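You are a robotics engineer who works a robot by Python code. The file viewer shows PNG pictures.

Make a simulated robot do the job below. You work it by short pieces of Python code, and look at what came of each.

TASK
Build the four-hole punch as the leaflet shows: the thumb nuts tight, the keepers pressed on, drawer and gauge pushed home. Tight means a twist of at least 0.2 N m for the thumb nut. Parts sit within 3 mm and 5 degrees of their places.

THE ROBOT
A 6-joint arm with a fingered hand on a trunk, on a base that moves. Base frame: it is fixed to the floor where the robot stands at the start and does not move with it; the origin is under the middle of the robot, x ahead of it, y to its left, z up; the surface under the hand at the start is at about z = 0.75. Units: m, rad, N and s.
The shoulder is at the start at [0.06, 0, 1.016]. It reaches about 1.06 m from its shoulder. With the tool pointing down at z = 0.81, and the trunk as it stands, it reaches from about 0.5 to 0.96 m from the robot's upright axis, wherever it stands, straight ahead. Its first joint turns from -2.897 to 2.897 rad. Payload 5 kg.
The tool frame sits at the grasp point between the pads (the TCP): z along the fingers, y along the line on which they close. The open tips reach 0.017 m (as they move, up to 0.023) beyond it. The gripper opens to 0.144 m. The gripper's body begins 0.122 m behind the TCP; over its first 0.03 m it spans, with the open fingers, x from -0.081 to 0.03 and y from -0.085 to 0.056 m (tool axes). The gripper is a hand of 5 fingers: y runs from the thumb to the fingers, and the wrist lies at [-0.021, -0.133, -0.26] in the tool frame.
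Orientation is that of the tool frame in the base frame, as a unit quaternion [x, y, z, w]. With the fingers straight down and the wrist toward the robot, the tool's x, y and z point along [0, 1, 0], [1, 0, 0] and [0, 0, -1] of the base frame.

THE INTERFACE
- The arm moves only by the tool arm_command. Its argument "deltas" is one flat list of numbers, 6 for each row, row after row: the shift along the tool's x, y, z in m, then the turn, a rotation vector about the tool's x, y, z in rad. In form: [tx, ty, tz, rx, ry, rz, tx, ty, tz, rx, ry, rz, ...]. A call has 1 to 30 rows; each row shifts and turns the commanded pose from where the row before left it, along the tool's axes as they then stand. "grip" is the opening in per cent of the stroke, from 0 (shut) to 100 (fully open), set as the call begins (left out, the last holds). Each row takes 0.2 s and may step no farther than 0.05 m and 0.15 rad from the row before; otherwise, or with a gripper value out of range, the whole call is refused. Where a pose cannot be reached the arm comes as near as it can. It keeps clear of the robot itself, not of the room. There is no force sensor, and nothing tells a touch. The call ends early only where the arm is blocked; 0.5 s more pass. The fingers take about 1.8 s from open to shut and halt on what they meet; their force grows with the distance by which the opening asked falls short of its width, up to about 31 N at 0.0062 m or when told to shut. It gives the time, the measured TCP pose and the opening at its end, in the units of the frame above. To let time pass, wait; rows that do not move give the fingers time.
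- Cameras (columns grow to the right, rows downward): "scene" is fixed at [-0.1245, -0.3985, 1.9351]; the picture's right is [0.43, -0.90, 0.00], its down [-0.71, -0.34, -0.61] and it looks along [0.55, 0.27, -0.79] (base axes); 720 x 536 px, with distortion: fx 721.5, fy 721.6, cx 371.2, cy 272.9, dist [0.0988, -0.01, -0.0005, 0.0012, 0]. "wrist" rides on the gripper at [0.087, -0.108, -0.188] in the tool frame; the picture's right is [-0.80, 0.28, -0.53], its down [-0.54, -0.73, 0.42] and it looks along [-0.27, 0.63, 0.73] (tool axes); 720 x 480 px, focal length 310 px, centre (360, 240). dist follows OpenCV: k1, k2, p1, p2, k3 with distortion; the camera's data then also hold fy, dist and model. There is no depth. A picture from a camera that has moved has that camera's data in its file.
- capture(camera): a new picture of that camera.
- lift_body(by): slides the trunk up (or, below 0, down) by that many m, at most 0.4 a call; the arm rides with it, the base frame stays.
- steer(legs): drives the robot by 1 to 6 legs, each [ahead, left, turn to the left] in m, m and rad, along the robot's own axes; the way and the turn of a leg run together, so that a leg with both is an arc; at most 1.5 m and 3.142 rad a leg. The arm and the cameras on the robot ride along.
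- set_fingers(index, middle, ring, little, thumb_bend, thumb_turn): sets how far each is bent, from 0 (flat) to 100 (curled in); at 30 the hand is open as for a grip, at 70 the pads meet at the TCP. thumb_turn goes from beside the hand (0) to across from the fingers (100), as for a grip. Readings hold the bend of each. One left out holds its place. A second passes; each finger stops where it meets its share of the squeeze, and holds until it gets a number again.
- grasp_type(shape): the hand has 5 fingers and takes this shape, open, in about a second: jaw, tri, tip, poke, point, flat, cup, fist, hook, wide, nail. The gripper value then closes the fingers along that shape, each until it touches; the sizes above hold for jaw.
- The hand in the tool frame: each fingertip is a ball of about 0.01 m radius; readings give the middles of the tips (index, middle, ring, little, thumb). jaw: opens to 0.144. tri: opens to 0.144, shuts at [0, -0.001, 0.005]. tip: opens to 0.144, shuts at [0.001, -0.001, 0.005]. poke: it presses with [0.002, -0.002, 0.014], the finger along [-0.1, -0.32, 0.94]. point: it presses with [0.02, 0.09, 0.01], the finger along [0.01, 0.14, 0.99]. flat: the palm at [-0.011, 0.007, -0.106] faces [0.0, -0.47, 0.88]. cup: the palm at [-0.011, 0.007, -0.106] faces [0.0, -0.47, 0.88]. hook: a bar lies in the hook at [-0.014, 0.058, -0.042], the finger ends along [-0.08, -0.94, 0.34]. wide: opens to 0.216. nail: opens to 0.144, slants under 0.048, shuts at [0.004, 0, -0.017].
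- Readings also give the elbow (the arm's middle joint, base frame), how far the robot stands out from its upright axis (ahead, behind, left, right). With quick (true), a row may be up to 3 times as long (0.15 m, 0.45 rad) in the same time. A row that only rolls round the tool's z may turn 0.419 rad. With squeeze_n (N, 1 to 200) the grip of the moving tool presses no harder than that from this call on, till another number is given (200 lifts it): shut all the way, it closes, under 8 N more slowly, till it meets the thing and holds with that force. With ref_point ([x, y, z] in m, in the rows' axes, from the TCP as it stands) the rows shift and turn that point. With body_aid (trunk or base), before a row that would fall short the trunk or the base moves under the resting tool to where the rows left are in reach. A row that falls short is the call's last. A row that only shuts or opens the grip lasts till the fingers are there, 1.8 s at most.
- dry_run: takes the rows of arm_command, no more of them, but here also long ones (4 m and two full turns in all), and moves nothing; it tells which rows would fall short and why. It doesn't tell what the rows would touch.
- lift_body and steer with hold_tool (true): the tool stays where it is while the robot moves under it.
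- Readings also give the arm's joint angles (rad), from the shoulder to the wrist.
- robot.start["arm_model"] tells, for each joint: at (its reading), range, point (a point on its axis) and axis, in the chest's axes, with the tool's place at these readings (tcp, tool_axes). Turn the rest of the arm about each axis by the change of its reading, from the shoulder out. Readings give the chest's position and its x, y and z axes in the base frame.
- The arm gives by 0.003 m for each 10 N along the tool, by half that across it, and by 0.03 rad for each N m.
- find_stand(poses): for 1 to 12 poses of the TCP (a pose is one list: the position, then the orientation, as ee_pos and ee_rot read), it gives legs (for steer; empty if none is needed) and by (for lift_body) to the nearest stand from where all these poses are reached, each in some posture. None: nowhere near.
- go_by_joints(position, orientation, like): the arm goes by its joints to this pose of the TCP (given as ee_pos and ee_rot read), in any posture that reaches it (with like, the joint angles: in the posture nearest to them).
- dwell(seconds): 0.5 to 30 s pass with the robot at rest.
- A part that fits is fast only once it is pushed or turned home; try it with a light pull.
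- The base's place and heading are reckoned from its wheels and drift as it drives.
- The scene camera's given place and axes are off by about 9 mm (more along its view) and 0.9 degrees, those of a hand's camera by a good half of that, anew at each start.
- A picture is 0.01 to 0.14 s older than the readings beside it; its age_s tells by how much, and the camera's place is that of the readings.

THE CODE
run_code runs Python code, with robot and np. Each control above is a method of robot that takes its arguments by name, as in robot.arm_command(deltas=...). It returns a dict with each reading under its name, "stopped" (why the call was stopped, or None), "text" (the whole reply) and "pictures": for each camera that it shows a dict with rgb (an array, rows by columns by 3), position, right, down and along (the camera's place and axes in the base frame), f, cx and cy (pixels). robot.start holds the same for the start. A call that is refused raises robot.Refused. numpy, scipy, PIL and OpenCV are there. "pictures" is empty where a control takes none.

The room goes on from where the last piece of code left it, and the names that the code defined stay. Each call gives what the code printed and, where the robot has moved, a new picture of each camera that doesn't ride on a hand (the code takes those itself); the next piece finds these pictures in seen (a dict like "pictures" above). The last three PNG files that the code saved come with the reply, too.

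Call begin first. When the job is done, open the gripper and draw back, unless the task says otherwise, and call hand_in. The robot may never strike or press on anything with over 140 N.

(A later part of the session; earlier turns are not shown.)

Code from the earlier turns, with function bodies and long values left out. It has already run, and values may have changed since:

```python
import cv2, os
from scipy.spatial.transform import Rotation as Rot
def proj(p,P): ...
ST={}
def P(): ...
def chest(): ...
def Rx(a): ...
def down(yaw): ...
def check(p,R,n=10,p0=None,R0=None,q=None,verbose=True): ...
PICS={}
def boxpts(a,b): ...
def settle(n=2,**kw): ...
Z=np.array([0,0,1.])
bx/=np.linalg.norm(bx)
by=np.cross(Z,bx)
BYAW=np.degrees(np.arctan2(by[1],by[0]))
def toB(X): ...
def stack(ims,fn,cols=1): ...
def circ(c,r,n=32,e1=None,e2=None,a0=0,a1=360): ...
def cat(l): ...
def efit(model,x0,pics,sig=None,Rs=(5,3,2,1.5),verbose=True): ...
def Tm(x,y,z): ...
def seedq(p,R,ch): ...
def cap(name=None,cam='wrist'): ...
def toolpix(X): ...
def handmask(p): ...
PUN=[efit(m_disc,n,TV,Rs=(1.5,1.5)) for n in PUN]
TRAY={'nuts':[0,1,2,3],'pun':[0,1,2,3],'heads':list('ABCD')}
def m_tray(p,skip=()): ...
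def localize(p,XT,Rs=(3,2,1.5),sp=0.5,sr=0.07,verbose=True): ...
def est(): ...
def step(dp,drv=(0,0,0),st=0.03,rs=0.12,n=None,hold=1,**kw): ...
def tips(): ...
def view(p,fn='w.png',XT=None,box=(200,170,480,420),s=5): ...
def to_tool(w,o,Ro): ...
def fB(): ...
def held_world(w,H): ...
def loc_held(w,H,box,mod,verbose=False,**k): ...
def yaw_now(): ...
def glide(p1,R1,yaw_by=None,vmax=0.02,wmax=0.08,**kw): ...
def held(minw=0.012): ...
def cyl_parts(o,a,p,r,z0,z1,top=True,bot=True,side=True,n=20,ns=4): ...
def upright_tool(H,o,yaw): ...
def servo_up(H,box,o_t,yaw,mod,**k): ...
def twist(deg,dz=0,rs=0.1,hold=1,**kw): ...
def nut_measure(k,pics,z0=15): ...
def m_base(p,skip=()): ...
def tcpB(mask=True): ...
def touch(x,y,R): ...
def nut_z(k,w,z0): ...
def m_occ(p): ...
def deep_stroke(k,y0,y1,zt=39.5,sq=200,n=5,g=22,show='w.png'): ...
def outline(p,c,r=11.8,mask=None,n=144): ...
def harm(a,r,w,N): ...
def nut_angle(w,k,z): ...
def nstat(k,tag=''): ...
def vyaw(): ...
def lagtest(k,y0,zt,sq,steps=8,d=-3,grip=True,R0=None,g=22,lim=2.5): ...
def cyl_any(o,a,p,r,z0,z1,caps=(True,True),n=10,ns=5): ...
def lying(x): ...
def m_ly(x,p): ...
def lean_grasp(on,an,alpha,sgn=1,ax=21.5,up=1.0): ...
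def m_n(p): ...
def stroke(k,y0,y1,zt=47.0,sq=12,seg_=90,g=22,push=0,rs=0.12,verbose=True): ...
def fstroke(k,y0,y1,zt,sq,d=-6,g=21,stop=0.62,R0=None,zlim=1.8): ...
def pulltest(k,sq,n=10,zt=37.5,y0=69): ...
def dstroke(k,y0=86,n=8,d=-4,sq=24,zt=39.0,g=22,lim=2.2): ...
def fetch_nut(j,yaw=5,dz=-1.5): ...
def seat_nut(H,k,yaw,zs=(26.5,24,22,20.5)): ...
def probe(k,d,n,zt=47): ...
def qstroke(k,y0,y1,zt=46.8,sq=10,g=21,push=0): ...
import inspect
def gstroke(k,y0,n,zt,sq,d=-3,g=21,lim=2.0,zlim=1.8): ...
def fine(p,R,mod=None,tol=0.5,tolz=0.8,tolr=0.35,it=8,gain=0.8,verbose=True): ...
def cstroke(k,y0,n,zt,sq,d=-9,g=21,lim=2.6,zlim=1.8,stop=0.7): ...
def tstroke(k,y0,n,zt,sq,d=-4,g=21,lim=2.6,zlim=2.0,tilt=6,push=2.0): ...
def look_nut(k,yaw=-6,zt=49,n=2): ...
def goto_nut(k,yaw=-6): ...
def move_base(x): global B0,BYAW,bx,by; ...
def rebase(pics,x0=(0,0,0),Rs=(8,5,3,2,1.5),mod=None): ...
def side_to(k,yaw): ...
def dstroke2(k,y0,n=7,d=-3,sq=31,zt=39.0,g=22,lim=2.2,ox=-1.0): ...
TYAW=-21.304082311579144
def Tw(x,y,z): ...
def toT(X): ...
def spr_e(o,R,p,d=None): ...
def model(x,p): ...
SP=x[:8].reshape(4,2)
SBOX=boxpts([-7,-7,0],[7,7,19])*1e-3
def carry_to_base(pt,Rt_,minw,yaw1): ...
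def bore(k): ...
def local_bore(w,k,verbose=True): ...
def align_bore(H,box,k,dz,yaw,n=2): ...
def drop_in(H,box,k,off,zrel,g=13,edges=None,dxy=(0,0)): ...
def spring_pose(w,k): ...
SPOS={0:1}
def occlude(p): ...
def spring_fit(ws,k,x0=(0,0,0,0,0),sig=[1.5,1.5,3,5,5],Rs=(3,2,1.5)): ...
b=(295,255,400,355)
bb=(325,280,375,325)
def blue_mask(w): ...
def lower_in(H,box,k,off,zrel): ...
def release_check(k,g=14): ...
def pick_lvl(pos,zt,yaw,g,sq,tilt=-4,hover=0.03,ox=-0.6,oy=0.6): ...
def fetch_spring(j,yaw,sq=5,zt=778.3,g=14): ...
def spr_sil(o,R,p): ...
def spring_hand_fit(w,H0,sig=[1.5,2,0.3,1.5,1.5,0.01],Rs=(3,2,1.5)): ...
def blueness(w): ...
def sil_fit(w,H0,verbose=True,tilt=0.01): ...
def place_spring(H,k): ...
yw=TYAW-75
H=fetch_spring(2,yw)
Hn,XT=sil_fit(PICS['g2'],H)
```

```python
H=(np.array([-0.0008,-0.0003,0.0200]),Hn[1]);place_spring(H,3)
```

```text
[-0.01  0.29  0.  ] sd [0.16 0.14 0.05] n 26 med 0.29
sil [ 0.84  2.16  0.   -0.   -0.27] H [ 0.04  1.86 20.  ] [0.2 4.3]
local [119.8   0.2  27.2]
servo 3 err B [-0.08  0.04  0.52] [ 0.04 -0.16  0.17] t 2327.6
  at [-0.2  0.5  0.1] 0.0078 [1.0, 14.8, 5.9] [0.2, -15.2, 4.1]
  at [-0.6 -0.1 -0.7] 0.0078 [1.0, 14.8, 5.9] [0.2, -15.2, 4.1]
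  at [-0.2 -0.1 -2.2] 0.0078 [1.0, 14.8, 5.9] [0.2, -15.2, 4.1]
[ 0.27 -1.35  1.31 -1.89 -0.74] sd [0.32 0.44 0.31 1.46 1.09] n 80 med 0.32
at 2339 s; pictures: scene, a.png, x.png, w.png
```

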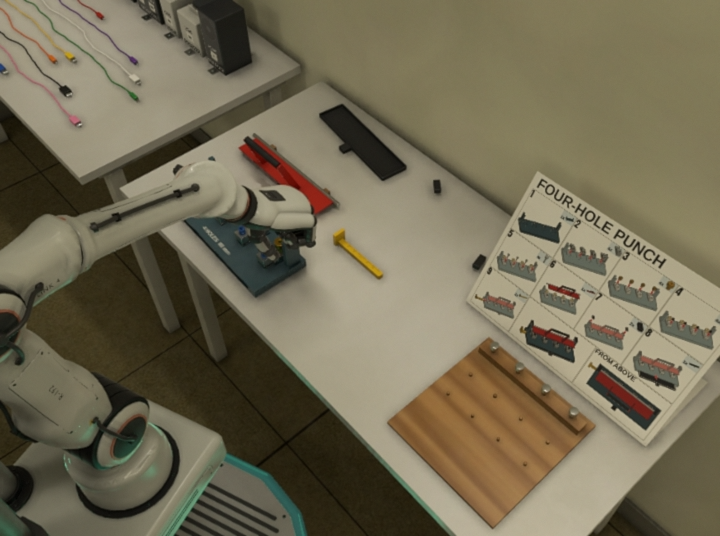

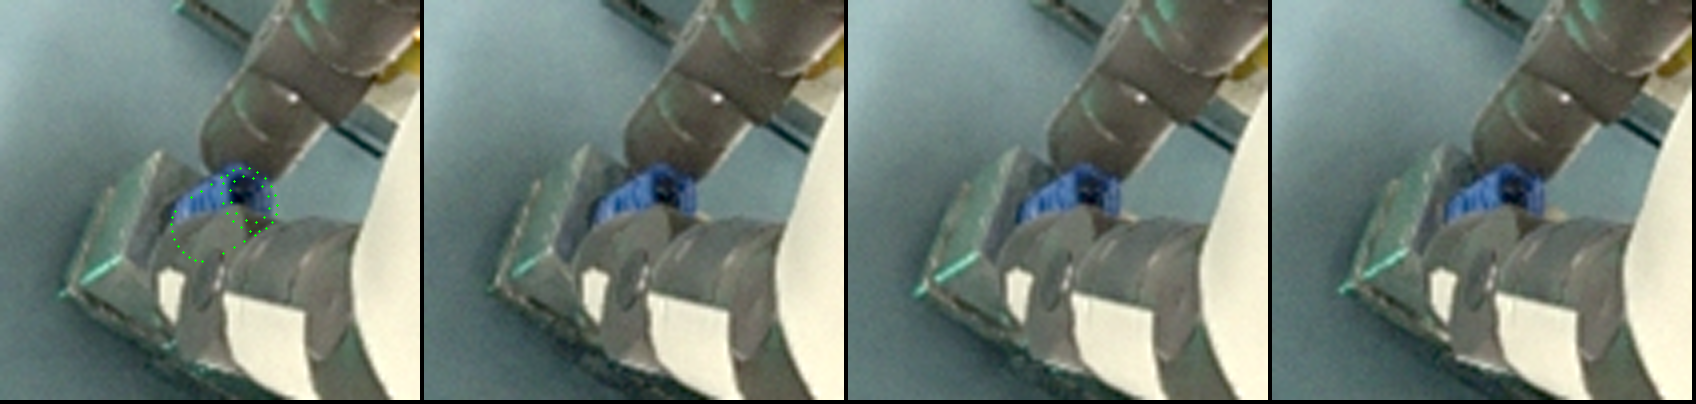

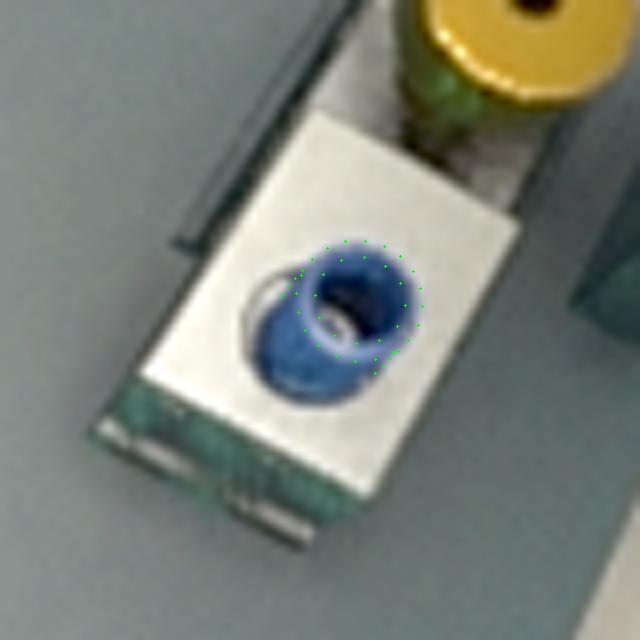

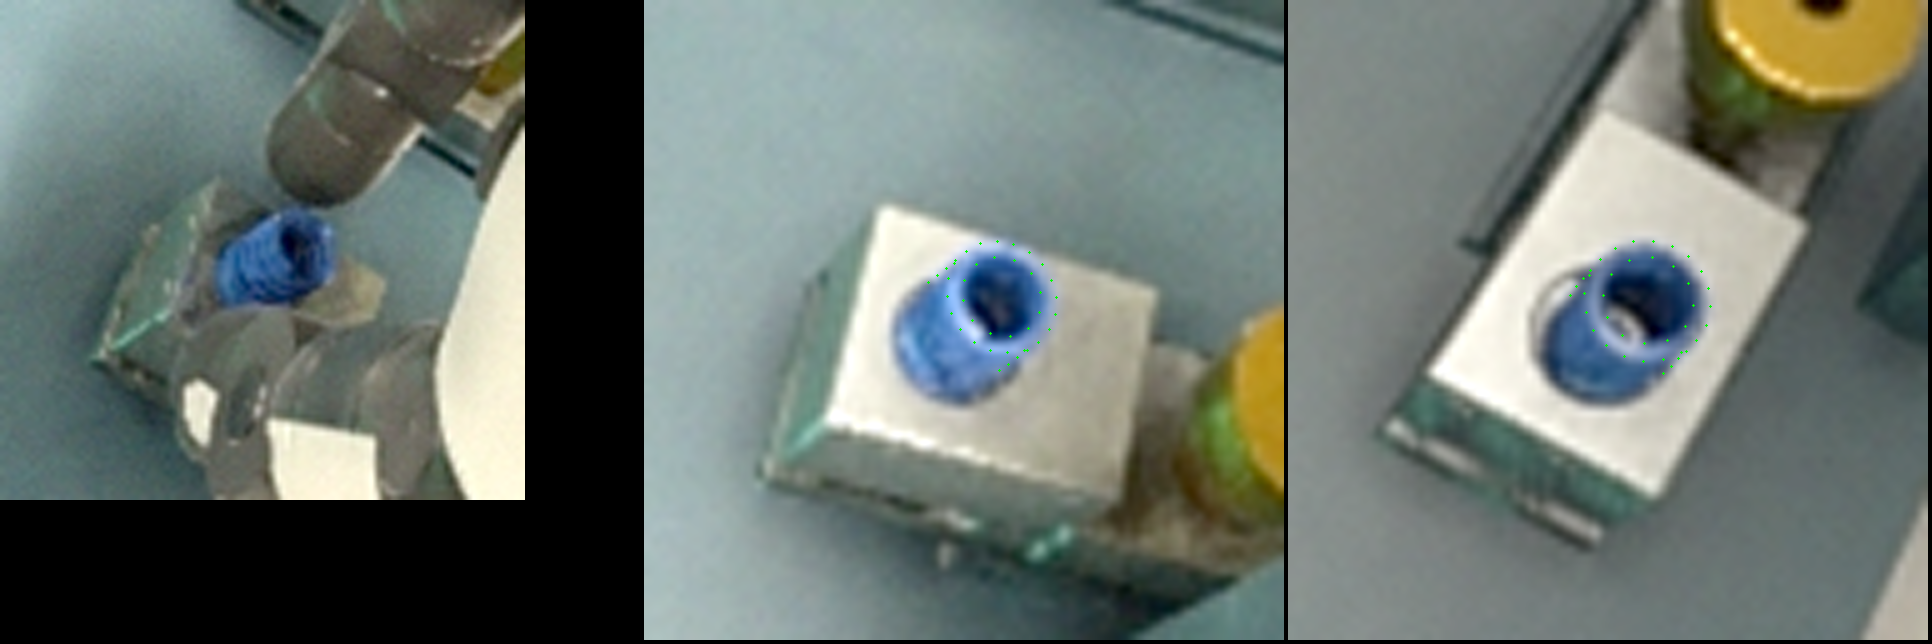

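```python
PD=np.array([7.7,10.,3.0,42.])   # head r, head h, shank r, length; origin = top of head, axis up
def pun_e(o,R,p,d=None,tip=True):
    r,h,rs,L=PD if d is None else d;a=R[:,2]
    E=cyl_parts(o,a,p,r,-h,0,n=28)
    if tip: E+=cyl_parts(o,a,p,rs,-L,-h-10,top=False,n=10,ns=8)
    return cat(E)
def fetch_punch(j,yaw,sq=10,g=17):
    top=Tm(PUN[j][0],PUN[j][1],799.7)
    w0=pick_lvl(top,799.7,yaw,g,sq,hover=0.03,ox=-0.5,oy=0.4);TRAY['pun'].remove(j);print('w',ST['gripper_width'],tips())
    w1=cap('g1');localize(w1,m_tray(w1),verbose=False)
    Hb=to_tool(w1,top,np.eye(3));ims=[view(w0,'x.png',XT=pun_e(top,np.eye(3),w0,tip=False),box=pb,s=6),view(w1,'x.png',XT=pun_e(top,np.eye(3),w1,tip=False),box=pb,s=6)]
    print('Hb',Hb[0]*1e3,np.degrees(Hb[1][:2,2]))
    step([0,0,0.012],st=0.003,hold=1);w=cap();ims.append(view(w,'x.png',box=pb,s=6));held(0.006)
    step([0,0,0.02],st=0.004,hold=2);w2=cap('g2');held(0.006);ims.append(view(w2,'x.png',XT=pun_e(*held_world(w2,Hb),w2),box=pb,s=6))
    stack(ims,'w.png',4);print(tips());return Hb
pb=(305,265,385,345)
Hb=fetch_punch(0,TYAW)
```

```text
travel n 12 ikerr 0.0000 dq 0.19 minq5 0.55 leaf 0.068 [ 0.4 -1.4 -2.5]
fine 1 err [ 0.13 -0.23  0.47] [0.15 0.04 0.02] vis-est [-1.5  0.2  0.1] t 2345.2
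fine 5 err [-0.5  -0.4   0.69] [-0.08 -0.05 -0.04] vis-est [-2.3  0.1  0.4] t 2349.1
w 0.0093 [[0.7, 14.2, 5.7], [-11.6, -3.1, -81.8], [0.4, -16.4, 3.6]]
Hb [ 0.7253 -0.232   0.4075] [-0.0776  4.0689]
[[0.7, 14.2, 5.7], [-13.1, -3.0, -83.3], [0.4, -16.4, 3.6]]
at 2354 s; pictures: scene, x.png, w.png
```

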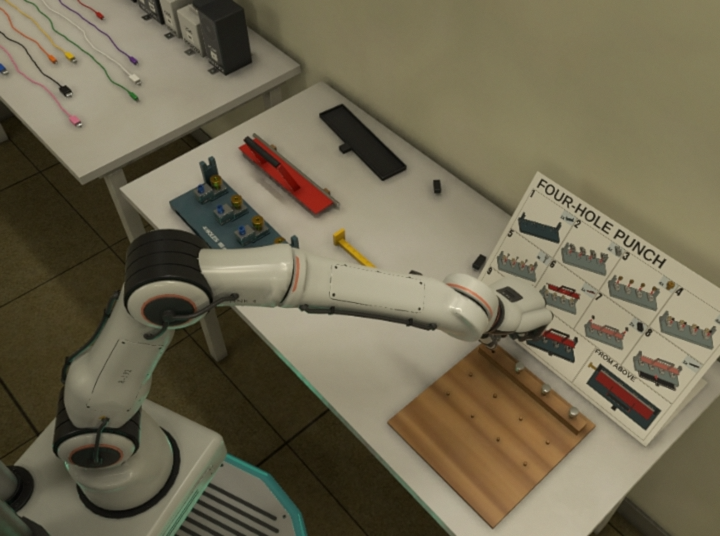

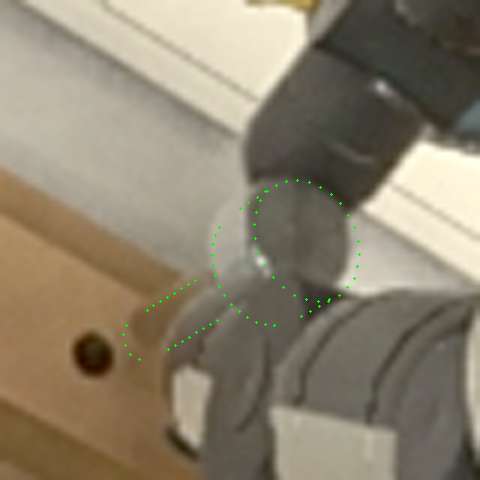

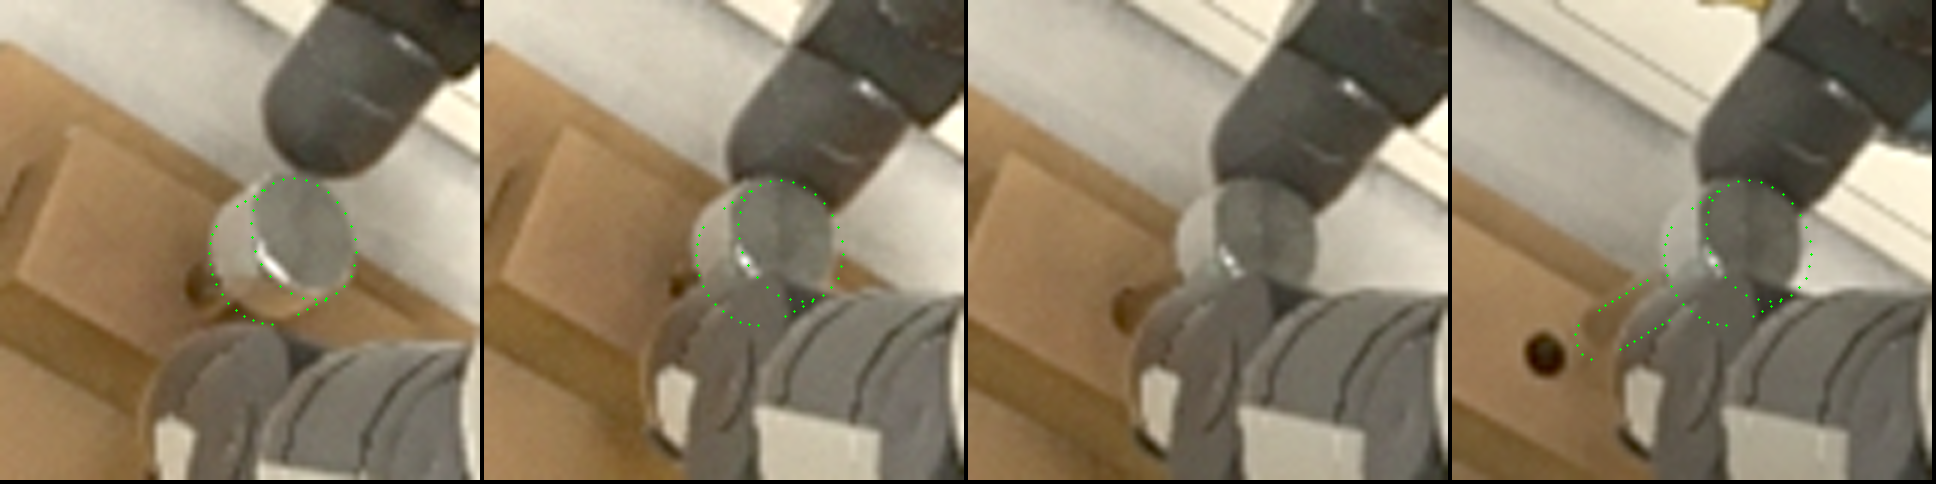

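```python
def carry_punch(H,k,yaw,zh=22):
    pt,Rt_=upright_tool(H,fB()(-120+80*k,0,43.4+42+zh),yaw);ws=[]
    p0,R0=est();glide(np.r_[p0[:2],0.87],R0,vmax=0.01);held(0.006)
    glide(Tm(-330,20,875),R0,vmax=0.03);held(0.006);ws.append(cap())
    glide(Tm(-330,-20,895),Rt_,yaw_by=yaw-yaw_now(),vmax=0.01,wmax=0.1);held(0.006);ws.append(cap())
    glide(np.r_[fB()(-120+80*k,-30,0)[:2],0.895],Rt_,vmax=0.03);held(0.006);ws.append(cap())
    glide(pt,Rt_,vmax=0.012);held(0.006);ws.append(cap('cur'))
    return ws
ws=carry_punch(Hb,0,BYAW+90)
pb2=(315,285,375,335)
stack([view(w,'x.png',box=pb2,s=12) for w in ws],'w.png',2)
```

```text
at 2372 s; pictures: scene, x.png, w.png
```

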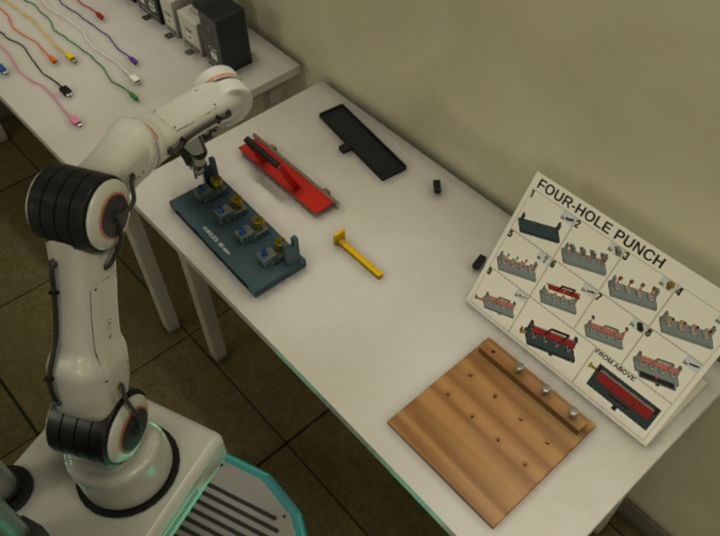

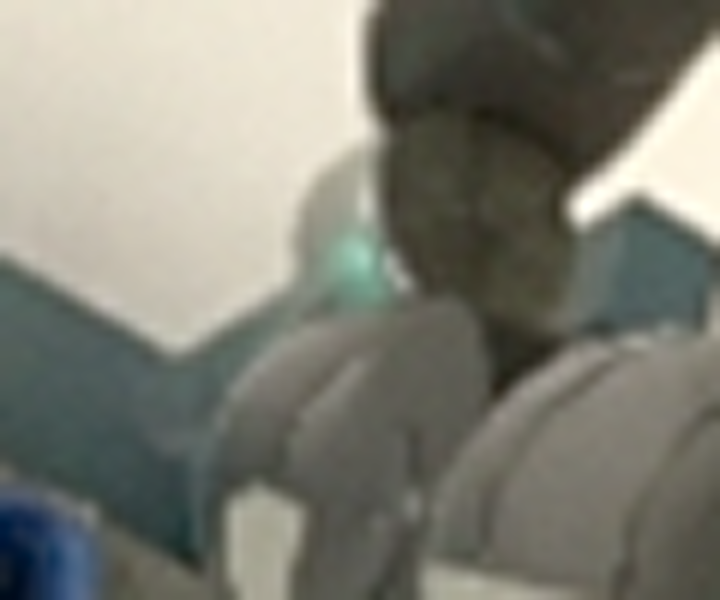

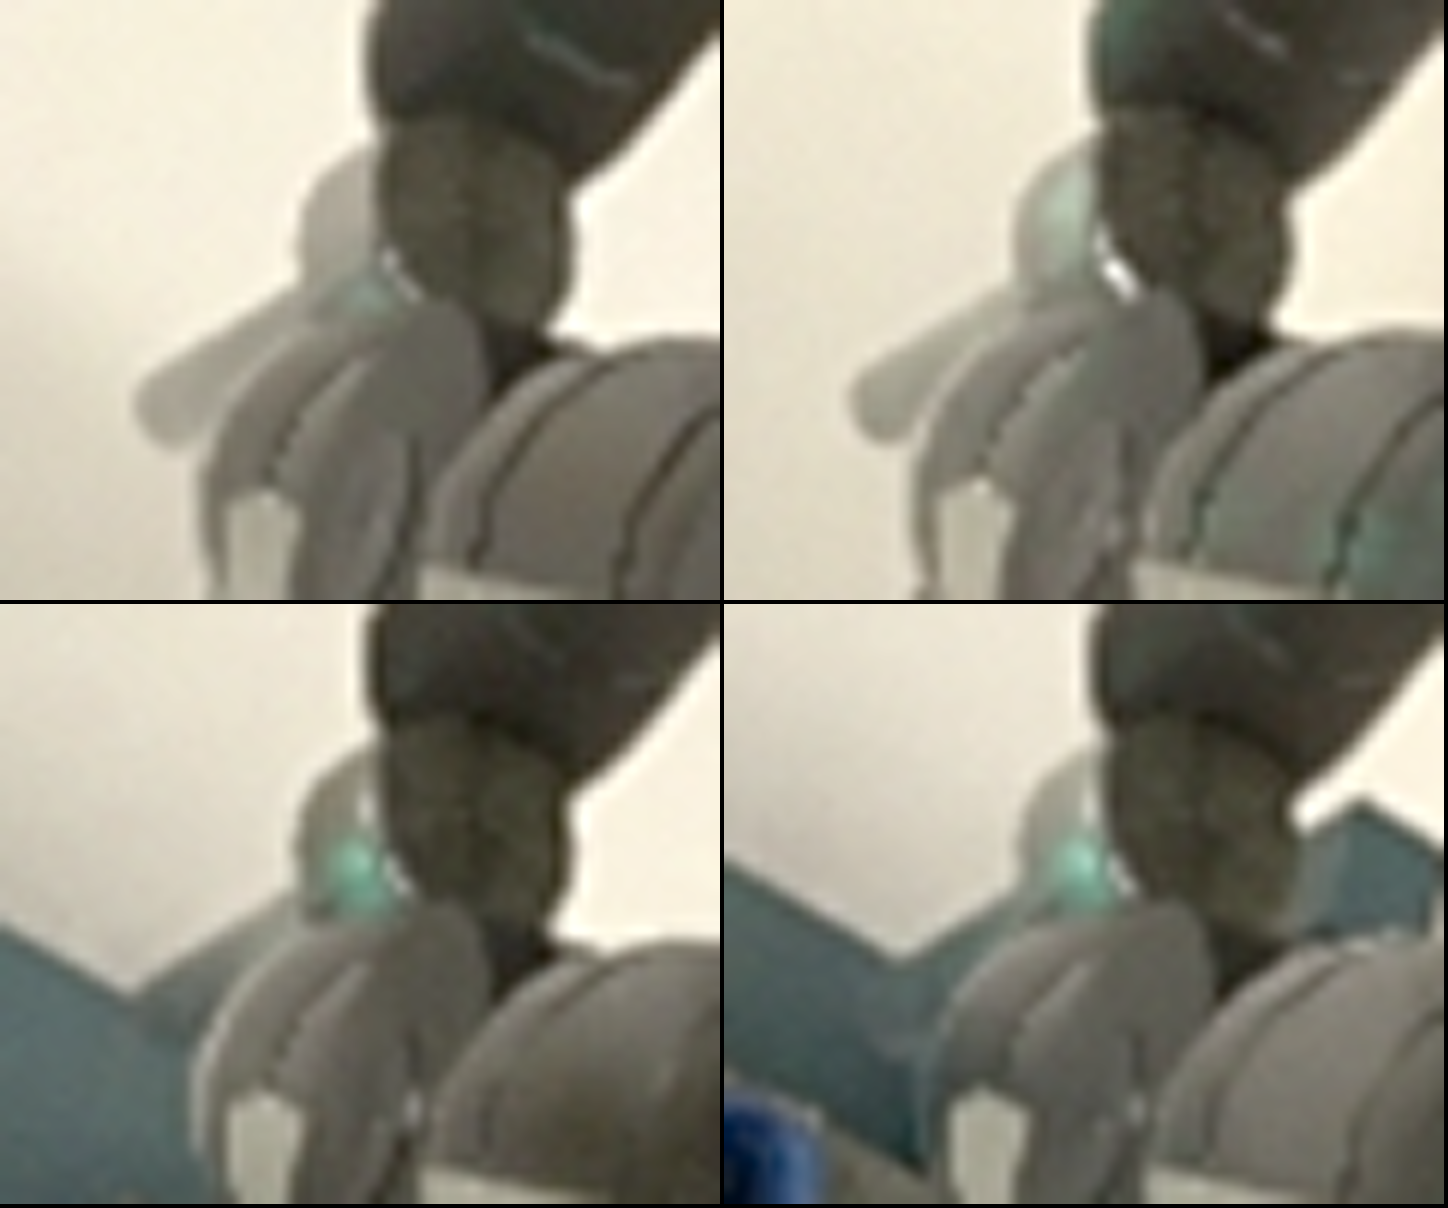

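```python
def pun_mask(w):
    m=np.zeros((480,720),np.uint8);m[285:335,315:375]=1
    t=np.array(w['st']['fingertips'][4]);c=toolpix(t)[0]
    poly=np.array([[330.5,324],[331.5,320],[334,315],[338,311],[343,309],[352,307.5],[357,311],[364,311],[375,310],[375,336],[330,336]])
    cv2.fillPoly(m,[np.round(poly).astype(np.int32)],0);return m
def pun_fit(ws,H0,L=None,st=1.0,sz=0.5,Rs=(2.5,1.5,1.2),verbose=True):
    piv=np.array([0,0,0.005])
    def pose(x):
        dR=Rot.from_rotvec(np.radians([x[3],x[4],0])).as_matrix();return piv+dR@(H0[0]-piv)+x[:3]*1e-3,dR@H0[1]
    def model(x,p):
        o,R=held_world(p,pose(x));return pun_e(o,R,p,[x[6],10,x[7],x[5]])
    ms=[w['mask'] for w in ws]
    for w in ws: w['mask']=pun_mask(w)
    x=efit(model,[0,0,0,0,0,L or 40.5,PD[0],PD[2]],ws,sig=[1.5,1.5,sz,st,st,0.02 if L else 3,0.2,0.15],Rs=Rs,verbose=verbose)
    for w,m in zip(ws,ms): w['mask']=m
    H=pose(x);tip=H[0]-H[1][:,2]*x[5]*1e-3
    if verbose: print('top',np.round(H[0]*1e3,2),'tilt',np.round(np.degrees(H[1][:2,2]),2),'tip',np.round(tip*1e3,2))
    return H,x,[model(x,w) for w in ws]
H,x,XT=pun_fit(ws[:2],Hb)
stack([view(w,'x.png',XT=X,box=pb2,s=12) for w,X in zip(ws,XT)],'w.png',2)
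for L in (39,40,41,42): pun_fit(ws[:2],Hb,L=L,st=5)
```

```text
[ 1.63  0.59  0.16  0.33  0.1  38.58  7.4   2.94] sd [0.23 0.3  0.48 0.68 0.51 0.82 0.08 0.12] n 87 med 0.39
top [2.35 0.38 0.57] tilt [-0.18  4.4 ] tip [ 2.47 -2.58 39.03]
[ 1.62  0.65  0.19  0.09 -0.09 39.    7.38  2.92] sd [0.23 0.29 0.48 0.39 0.43 0.02 0.08 0.12] n 85 med 0.37
top [2.35 0.43 0.59] tilt [0.01 4.16] tip [ 2.35 -2.41 39.49]
[ 1.56  0.36  0.17 -1.45 -0.65 40.    7.46  2.95] sd [0.23 0.29 0.48 0.36 0.41 0.02 0.08 0.12] n 85 med 0.36
top [2.34 0.02 0.59] tilt [0.57 2.62] tip [ 1.94 -1.82 40.55]
[ 1.57  0.38  0.16 -2.25 -1.24 41.    7.46  2.95] sd [0.23 0.29 0.48 0.34 0.4  0.02 0.08 0.12] n 85 med 0.37
top [ 2.39 -0.04  0.6 ] tilt [1.16 1.82] tip [ 1.56 -1.34 41.57]
[ 1.57  0.39  0.16 -3.02 -1.77 42.    7.45  2.95] sd [0.23 0.29 0.48 0.33 0.39 0.02 0.08 0.12] n 85 med 0.35
top [ 2.44 -0.08  0.61] tilt [1.69 1.05] tip [ 1.2  -0.86 42.59]
at 2372 s; pictures: x.png, w.png
```

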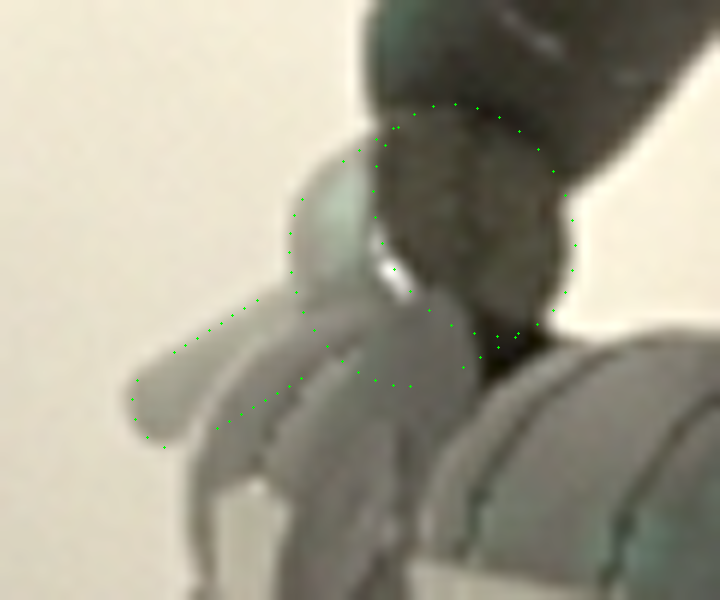

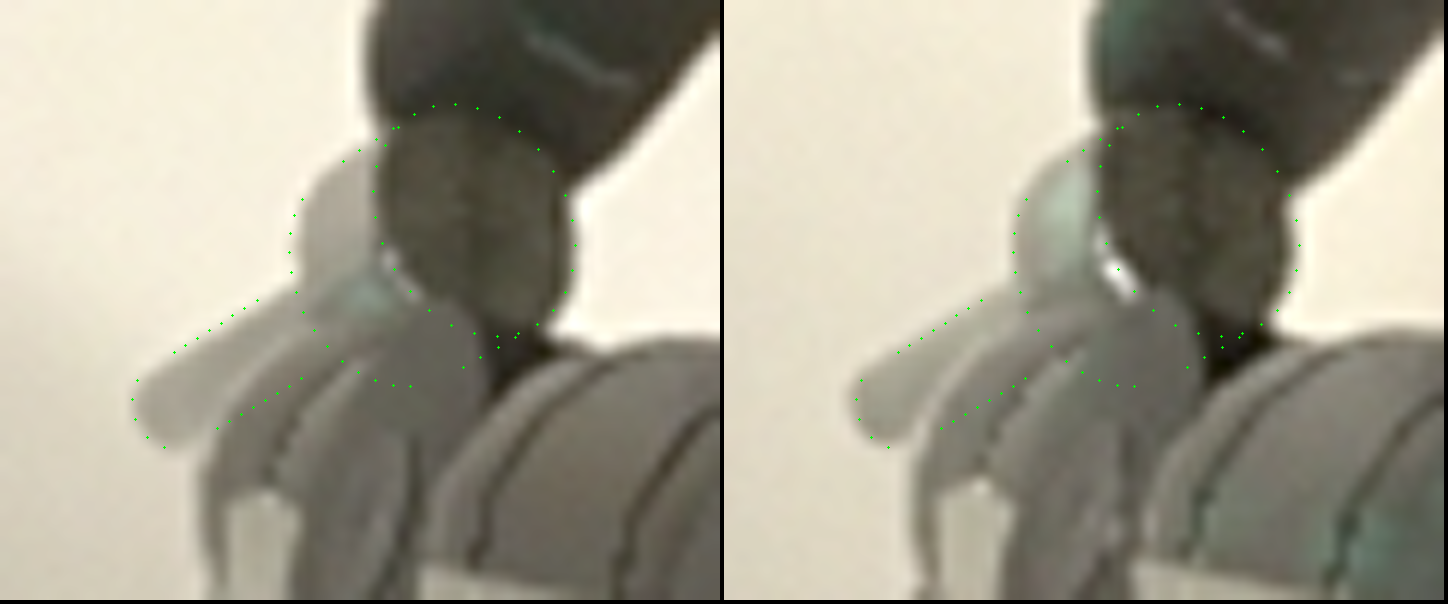

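```python
Lp=40.3
H,x,XT=pun_fit(ws[:2],Hb,L=Lp,st=5);PD[:]=[7.45,10,2.95,Lp]
Ht=(H[0]-H[1][:,2]*Lp*1e-3,H[1]);PBOX=np.vstack([boxpts([-4,-4,0],[4,4,30]),boxpts([-8,-8,30],[8,8,41])])*1e-3
SPC={0:(0.5,0.2),1:(-0.3,-1.0),2:(0,-0.2),3:(0.1,-0.6)}
def feed(Ht,k,pts,st=0.002):
    ims=[];xk=-120+80*k
    for (dx,dy,zt) in pts:
        w=PICS['cur'];o,_=held_world(w,Ht);d=fB()(xk+dx,dy,zt)-o;d[:2]*=0.6;d[2]=max(d[2],-0.0062)
        step(d,st=st);w=cap('cur');loc_held(w,Ht,PBOX,m_occ);o,R=held_world(w,Ht);t=toB(o)-[xk,0,0]
        print('  want %.1f tip'%zt,np.round(t,1),tips()[0],tips()[2])
        ims.append(view(w,'x.png',XT=pun_e(o+R[:,2]*Lp*1e-3,R,w),box=(305,275,380,345),s=6))
        if t[2]>zt+1.8: print('stall');break
    return ims
k=0;yaw=BYAW+90
w=servo_up(Ht,PBOX,fB()(-120+SPC[k][0],SPC[k][1],47),yaw,m_occ,tol=0.35,tolz=0.8,it=8)
o,R=held_world(w,Ht);im0=view(w,'x.png',XT=cat([pun_e(o+R[:,2]*Lp*1e-3,R,w),circ(fB()(-120+SPC[k][0],SPC[k][1],43.2),0.0044,16)]),box=(305,275,380,345),s=6)
ims=feed(Ht,k,[(*SPC[k],43.5),(*SPC[k],40.5),(*SPC[k],36)]);stack([im0]+ims,'w.png',4)
```

```text
[ 1.57  0.34  0.16 -1.77 -0.88 40.3   7.47  2.96] sd [0.23 0.29 0.48 0.35 0.41 0.02 0.08 0.12] n 85 med 0.36
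top [ 2.37 -0.04  0.59] tilt [0.81 2.3 ] tip [ 1.8  -1.66 40.85]
servo 5 err B [-0.21  0.13 -0.28] [-0.38  0.1   0.06] t 2374.9
  want 43.5 tip [-0.2  0.4 42.6] [0.7, 14.2, 5.7] [0.6, -17.0, 3.9]
  want 40.5 tip [ 0.2 -0.4 39.8] [0.7, 14.2, 5.7] [0.6, -17.0, 3.9]
  want 36.0 tip [ 0.1  0.4 37. ] [0.7, 14.2, 5.7] [0.6, -17.0, 3.9]
at 2377 s; pictures: scene, x.png, w.png
```

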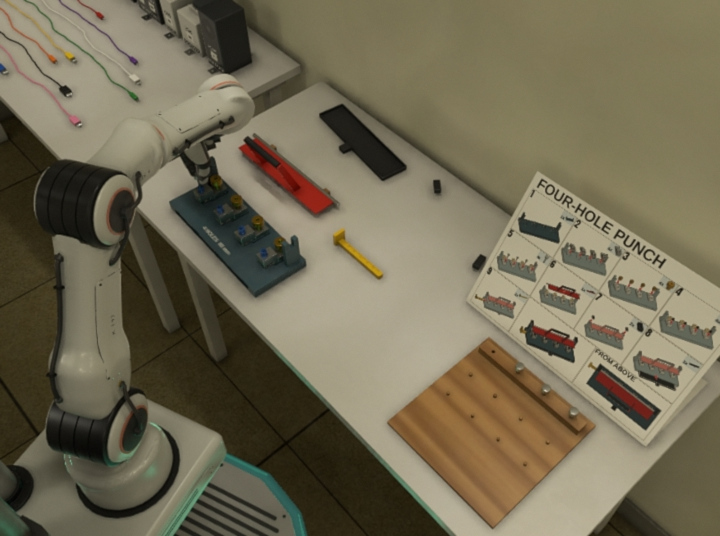

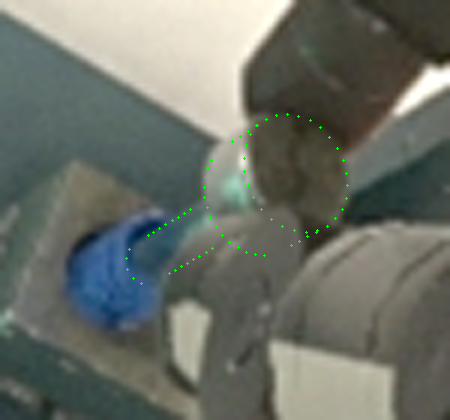

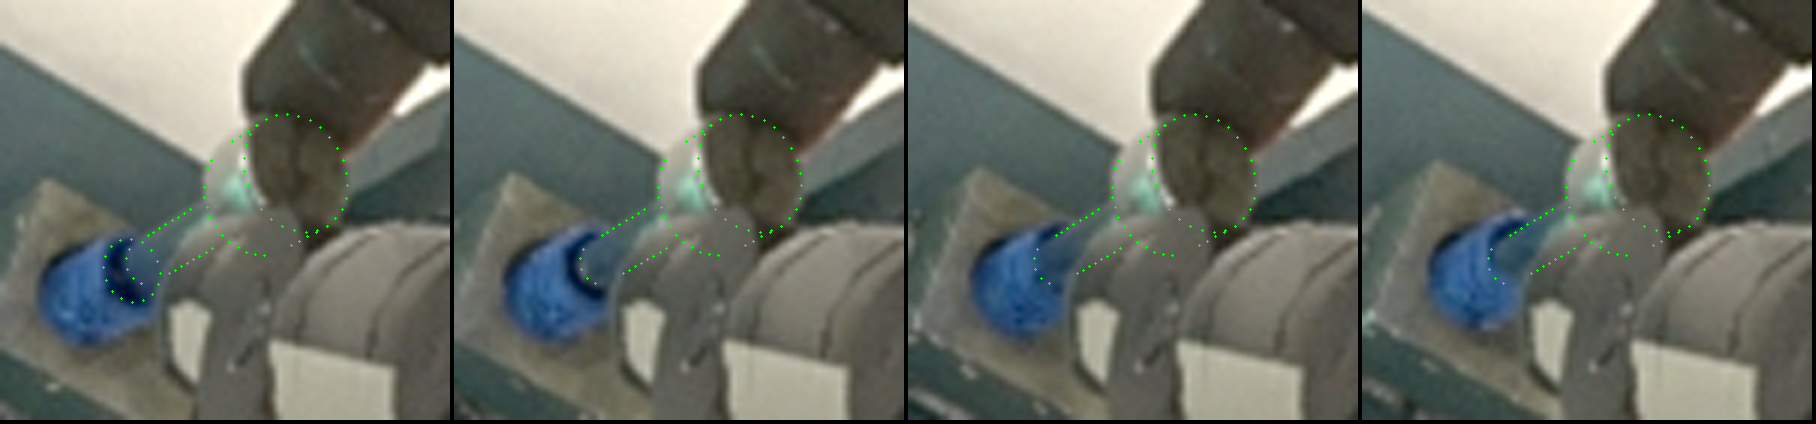

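```python
ims=feed(Ht,0,[(0.1,0.1,31),(0,0.1,27),(0,0.1,25),(0,0.1,23),(0,0.1,21),(0,0.1,19),(0,0.1,17)]);stack(ims,'w.png',4)
```

```text
want 31.0 tip [ 0.2  0.3 30.6] [0.7, 14.2, 5.7] [0.6, -17.0, 3.9]
  want 27.0 tip [ 0.3  1.3 26.4] [0.7, 14.2, 5.7] [0.6, -17.0, 3.9]
  want 25.0 tip [-0.7  0.6 24.9] [0.7, 14.2, 5.7] [0.6, -17.0, 3.9]
  want 23.0 tip [ 0.2  0.4 22.9] [0.7, 14.2, 5.7] [0.6, -17.0, 3.9]
  want 21.0 tip [ 0.4 -0.4 21.2] [0.7, 14.2, 5.7] [0.6, -17.0, 3.9]
  want 19.0 tip [-0.  -0.5 19.5] [0.7, 14.2, 5.7] [0.6, -17.0, 3.9]
  want 17.0 tip [-0.5 -0.3 16.5] [0.7, 14.2, 5.7] [0.6, -17.0, 3.9]
at 2382 s; pictures: scene, x.png, w.png
```

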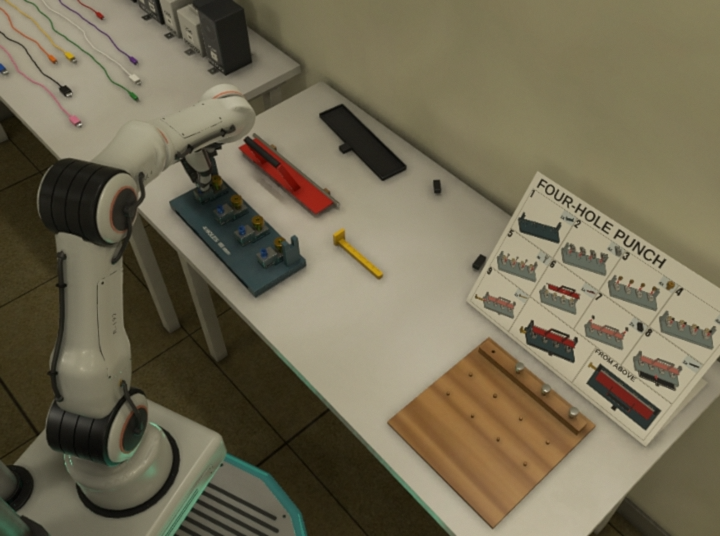

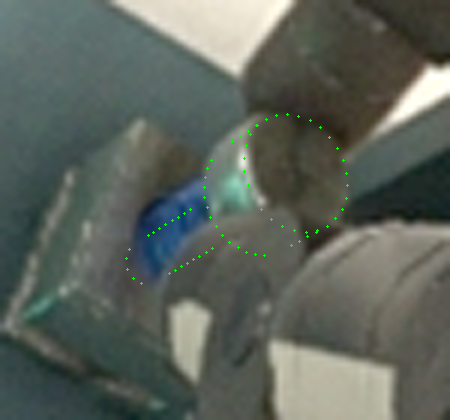

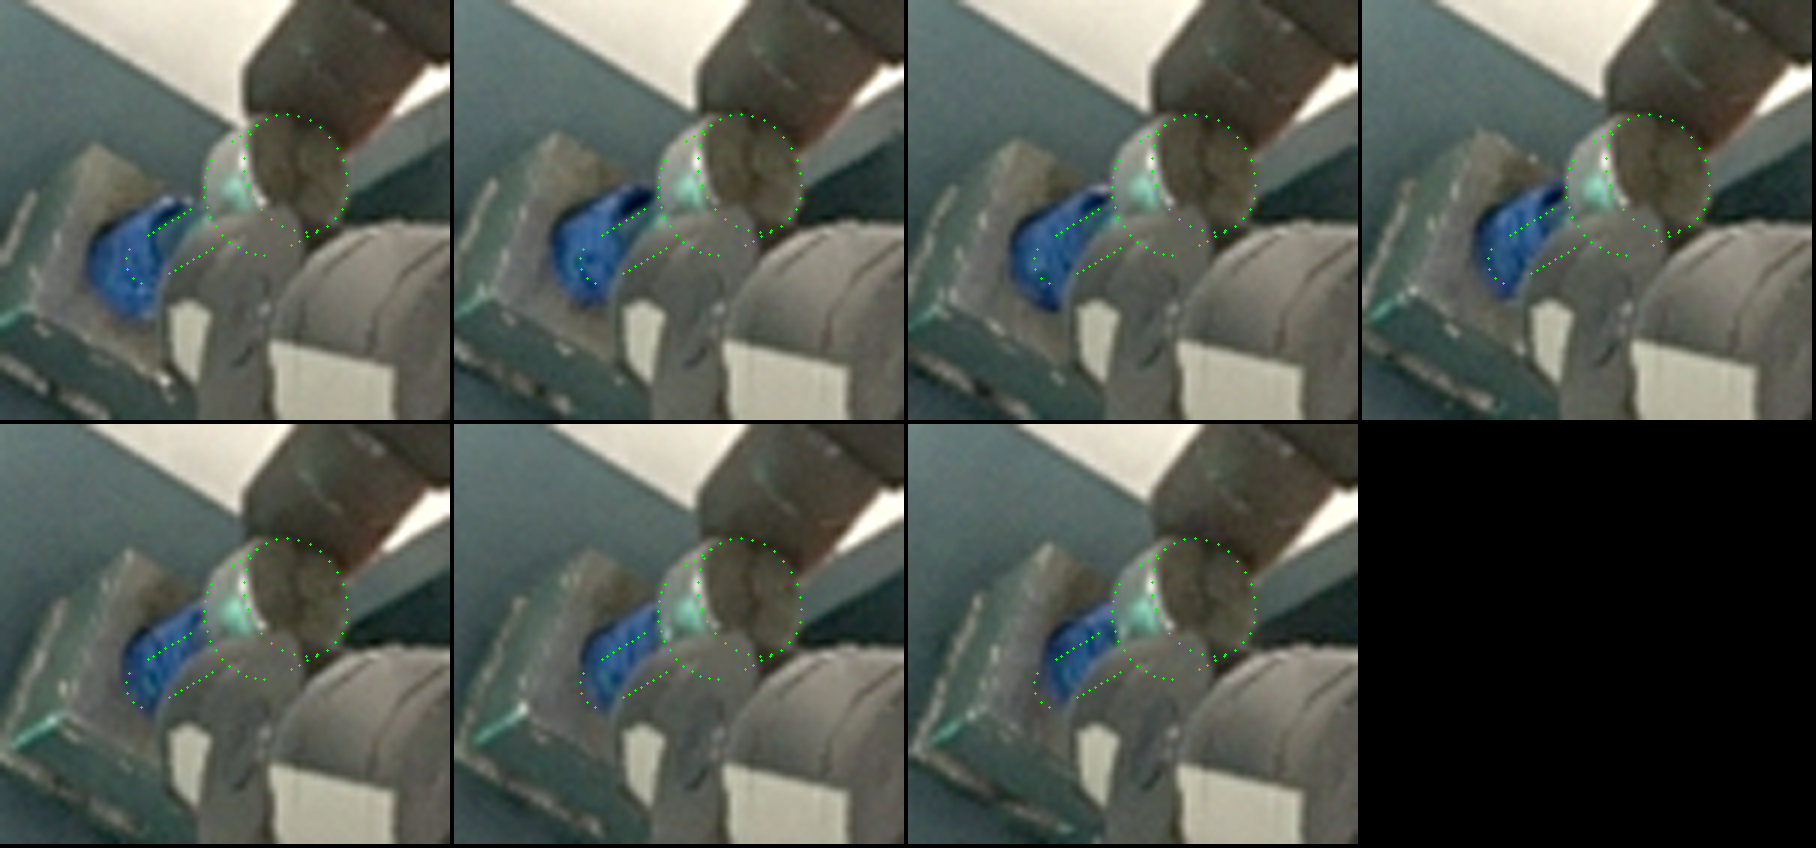

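```python
def punch_fit(ws,k,z0=53.4):
    o0=fB()(-120+80*k,0,z0)
    for w in ws: w['mask']=handmask(w)
    def model(x,p):
        R=Rot.from_rotvec(np.radians(x[3]*bx+x[4]*by)).as_matrix();o=o0+1e-3*(x[0]*bx+x[1]*by+x[2]*Z);return pun_e(o,R,p,tip=False)
    x=efit(model,np.zeros(5),ws,sig=[1.5,1.5,3,2,2],Rs=(4,3,2,1.5));ims=[]
    for w in ws:
        c=proj(w,fB()(-120+80*k,0,40)[None])[0].astype(int);ims.append(view(w,'x.png',XT=model(x,w),box=(c[0]-45,c[1]-45,c[0]+45,c[1]+45),s=6))
    return x,ims
def release_punch(k,g=17):
    settle(1,grip=g);settle(2);i0=view(cap(),'x.png',box=b,s=5)
    step([0,0,0.025],st=0.005);step([0,0,0.02]);SPOS[k]=2
    glide(fB()(-95+80*k,35,105),down(BYAW+75));w1=cap('v1');localize(w1,m_occ(w1),verbose=False)
    glide(fB()(-60+80*k,30,100),down(BYAW),yaw_by=-75,wmax=0.12);w2=cap('v2');localize(w2,m_occ(w2),verbose=False)
    x,im2=punch_fit([w1,w2],k);stack([i0]+im2,'w.png',3)
feed(Ht,0,[(0,0.1,14.8)]);release_punch(0)
```

```text
want 14.8 tip [-0.7 -0.4 15.2] [0.7, 14.2, 5.7] [0.6, -17.0, 3.9]
[-1.2  -0.4  -0.21  5.55 -1.32] sd [0.07 0.11 0.25 0.78 0.61] n 100 med 0.29
at 2393 s; pictures: scene, x.png, w.png
```

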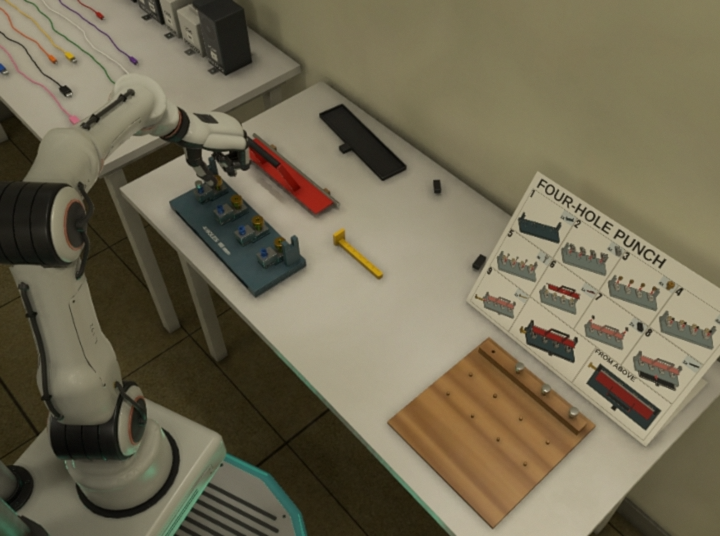

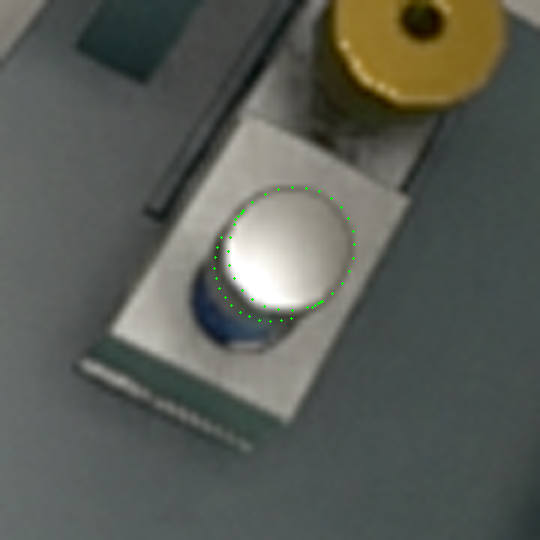

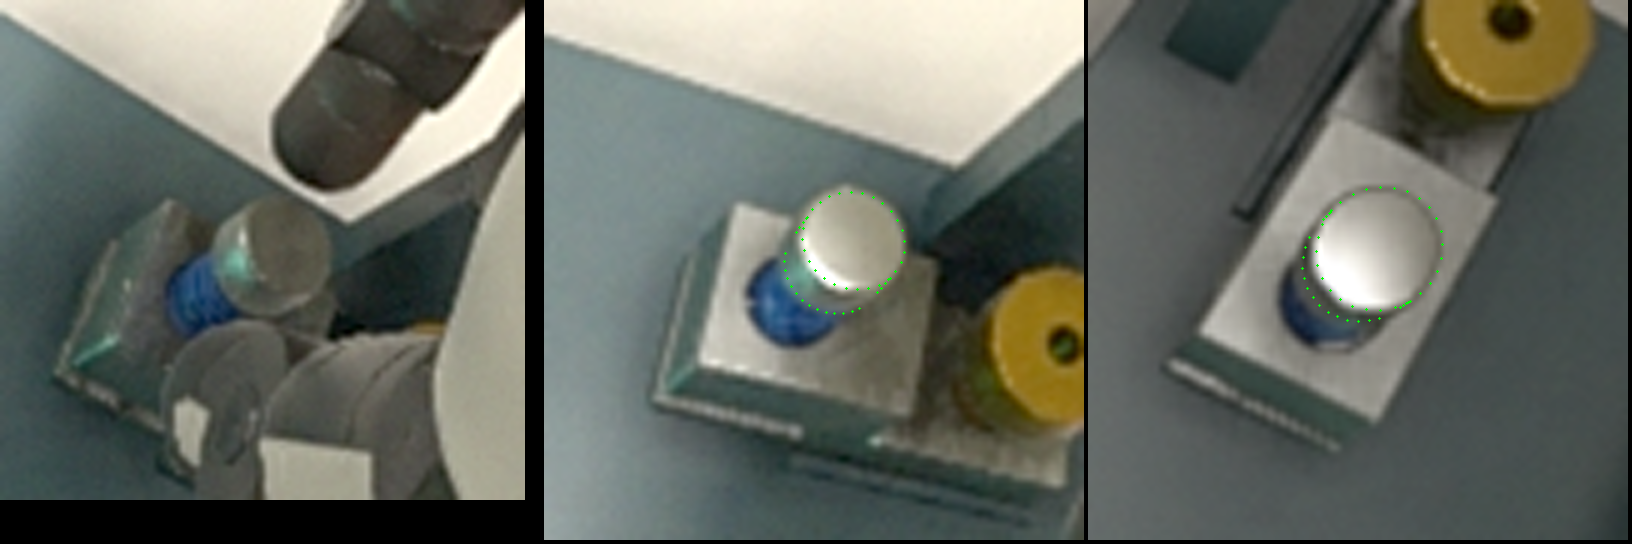

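```python
def do_punch(j,k):
    global Ht
    Hb=fetch_punch(j,TYAW);yaw=BYAW+90
    ws=carry_punch(Hb,k,yaw)
    H,x,XT=pun_fit(ws[:2],(Hb[0]+[0.0012,0.0003,0],Hb[1]),L=Lp,st=5);H,x,XT=pun_fit(ws[:2],H,L=Lp,st=5,sz=0.2)
    ia=[view(w,'x.png',XT=X,box=pb2,s=7) for w,X in zip(ws,XT)]
    assert np.abs(np.degrees(H[1][:2,2])-[0,3]).max()<4
    Ht=(H[0]-H[1][:,2]*Lp*1e-3,H[1]);xk=-120+80*k
    w=servo_up(Ht,PBOX,fB()(xk+SPC[k][0],SPC[k][1],47),yaw,m_occ,tol=0.35,tolz=0.8,it=8)
    o,R=held_world(w,Ht);ia.append(view(w,'x.png',XT=cat([pun_e(o+R[:,2]*Lp*1e-3,R,w),circ(fB()(xk+SPC[k][0],SPC[k][1],43.2),0.0044,16)]),box=(305,275,380,345),s=6))
    s=np.array(SPC[k]);ims=feed(Ht,k,[(*s,43.5),(*s,40.5),(*s,36),(*(s/2),31),(0,0,27),(0,0,24.5),(0,0,22),(0,0,19),(0,0,15.5)])
    stack(ia+ims,'w.png',4)
do_punch(1,1)
```

```text
travel n 18 ikerr 0.0000 dq 0.20 minq5 0.52 leaf 0.068 [2.6 2.3 2.5]
fine 2 err [-0.07  0.01 -0.78] [0.   0.05 0.1 ] vis-est [-2.   0.3 -1.2] t 2401.1
fine 5 err [-0.17  0.16 -0.55] [0.3  0.11 0.09] vis-est [-2.3  0.4 -1.4] t 2405.0
w 0.0108 [[0.3, 14.3, 5.7], [-12.4, -4.5, -81.5], [0.0, -18.3, 4.0]]
Hb [ 0.634  -0.2451 -0.5891] [0.1788 3.8325]
[[0.3, 14.3, 5.7], [-12.3, -3.0, -83.3], [0.0, -18.3, 4.0]]
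Traceback (most recent call last):
  File "code173", line 13, in <module>
    do_punch(1,1)
    ~~~~~~~~^^^^^
  File "code173", line 4, in do_punch
    ws=carry_punch(Hb,k,yaw)
  File "code168", line 4, in carry_punch
    glide(Tm(-330,20,875),R0,vmax=0.03);held(0.006);ws.append(cap())
                                        ~~~~^^^^^^^
  File "code62", line 17, in held
    assert ST['gripper_width']>minw,('lost',ST['gripper_width'])
           ^^^^^^^^^^^^^^^^^^^^^^^^
AssertionError: ('lost', 0.0)
at 2416 s; pictures: scene, x.png, w.png
```

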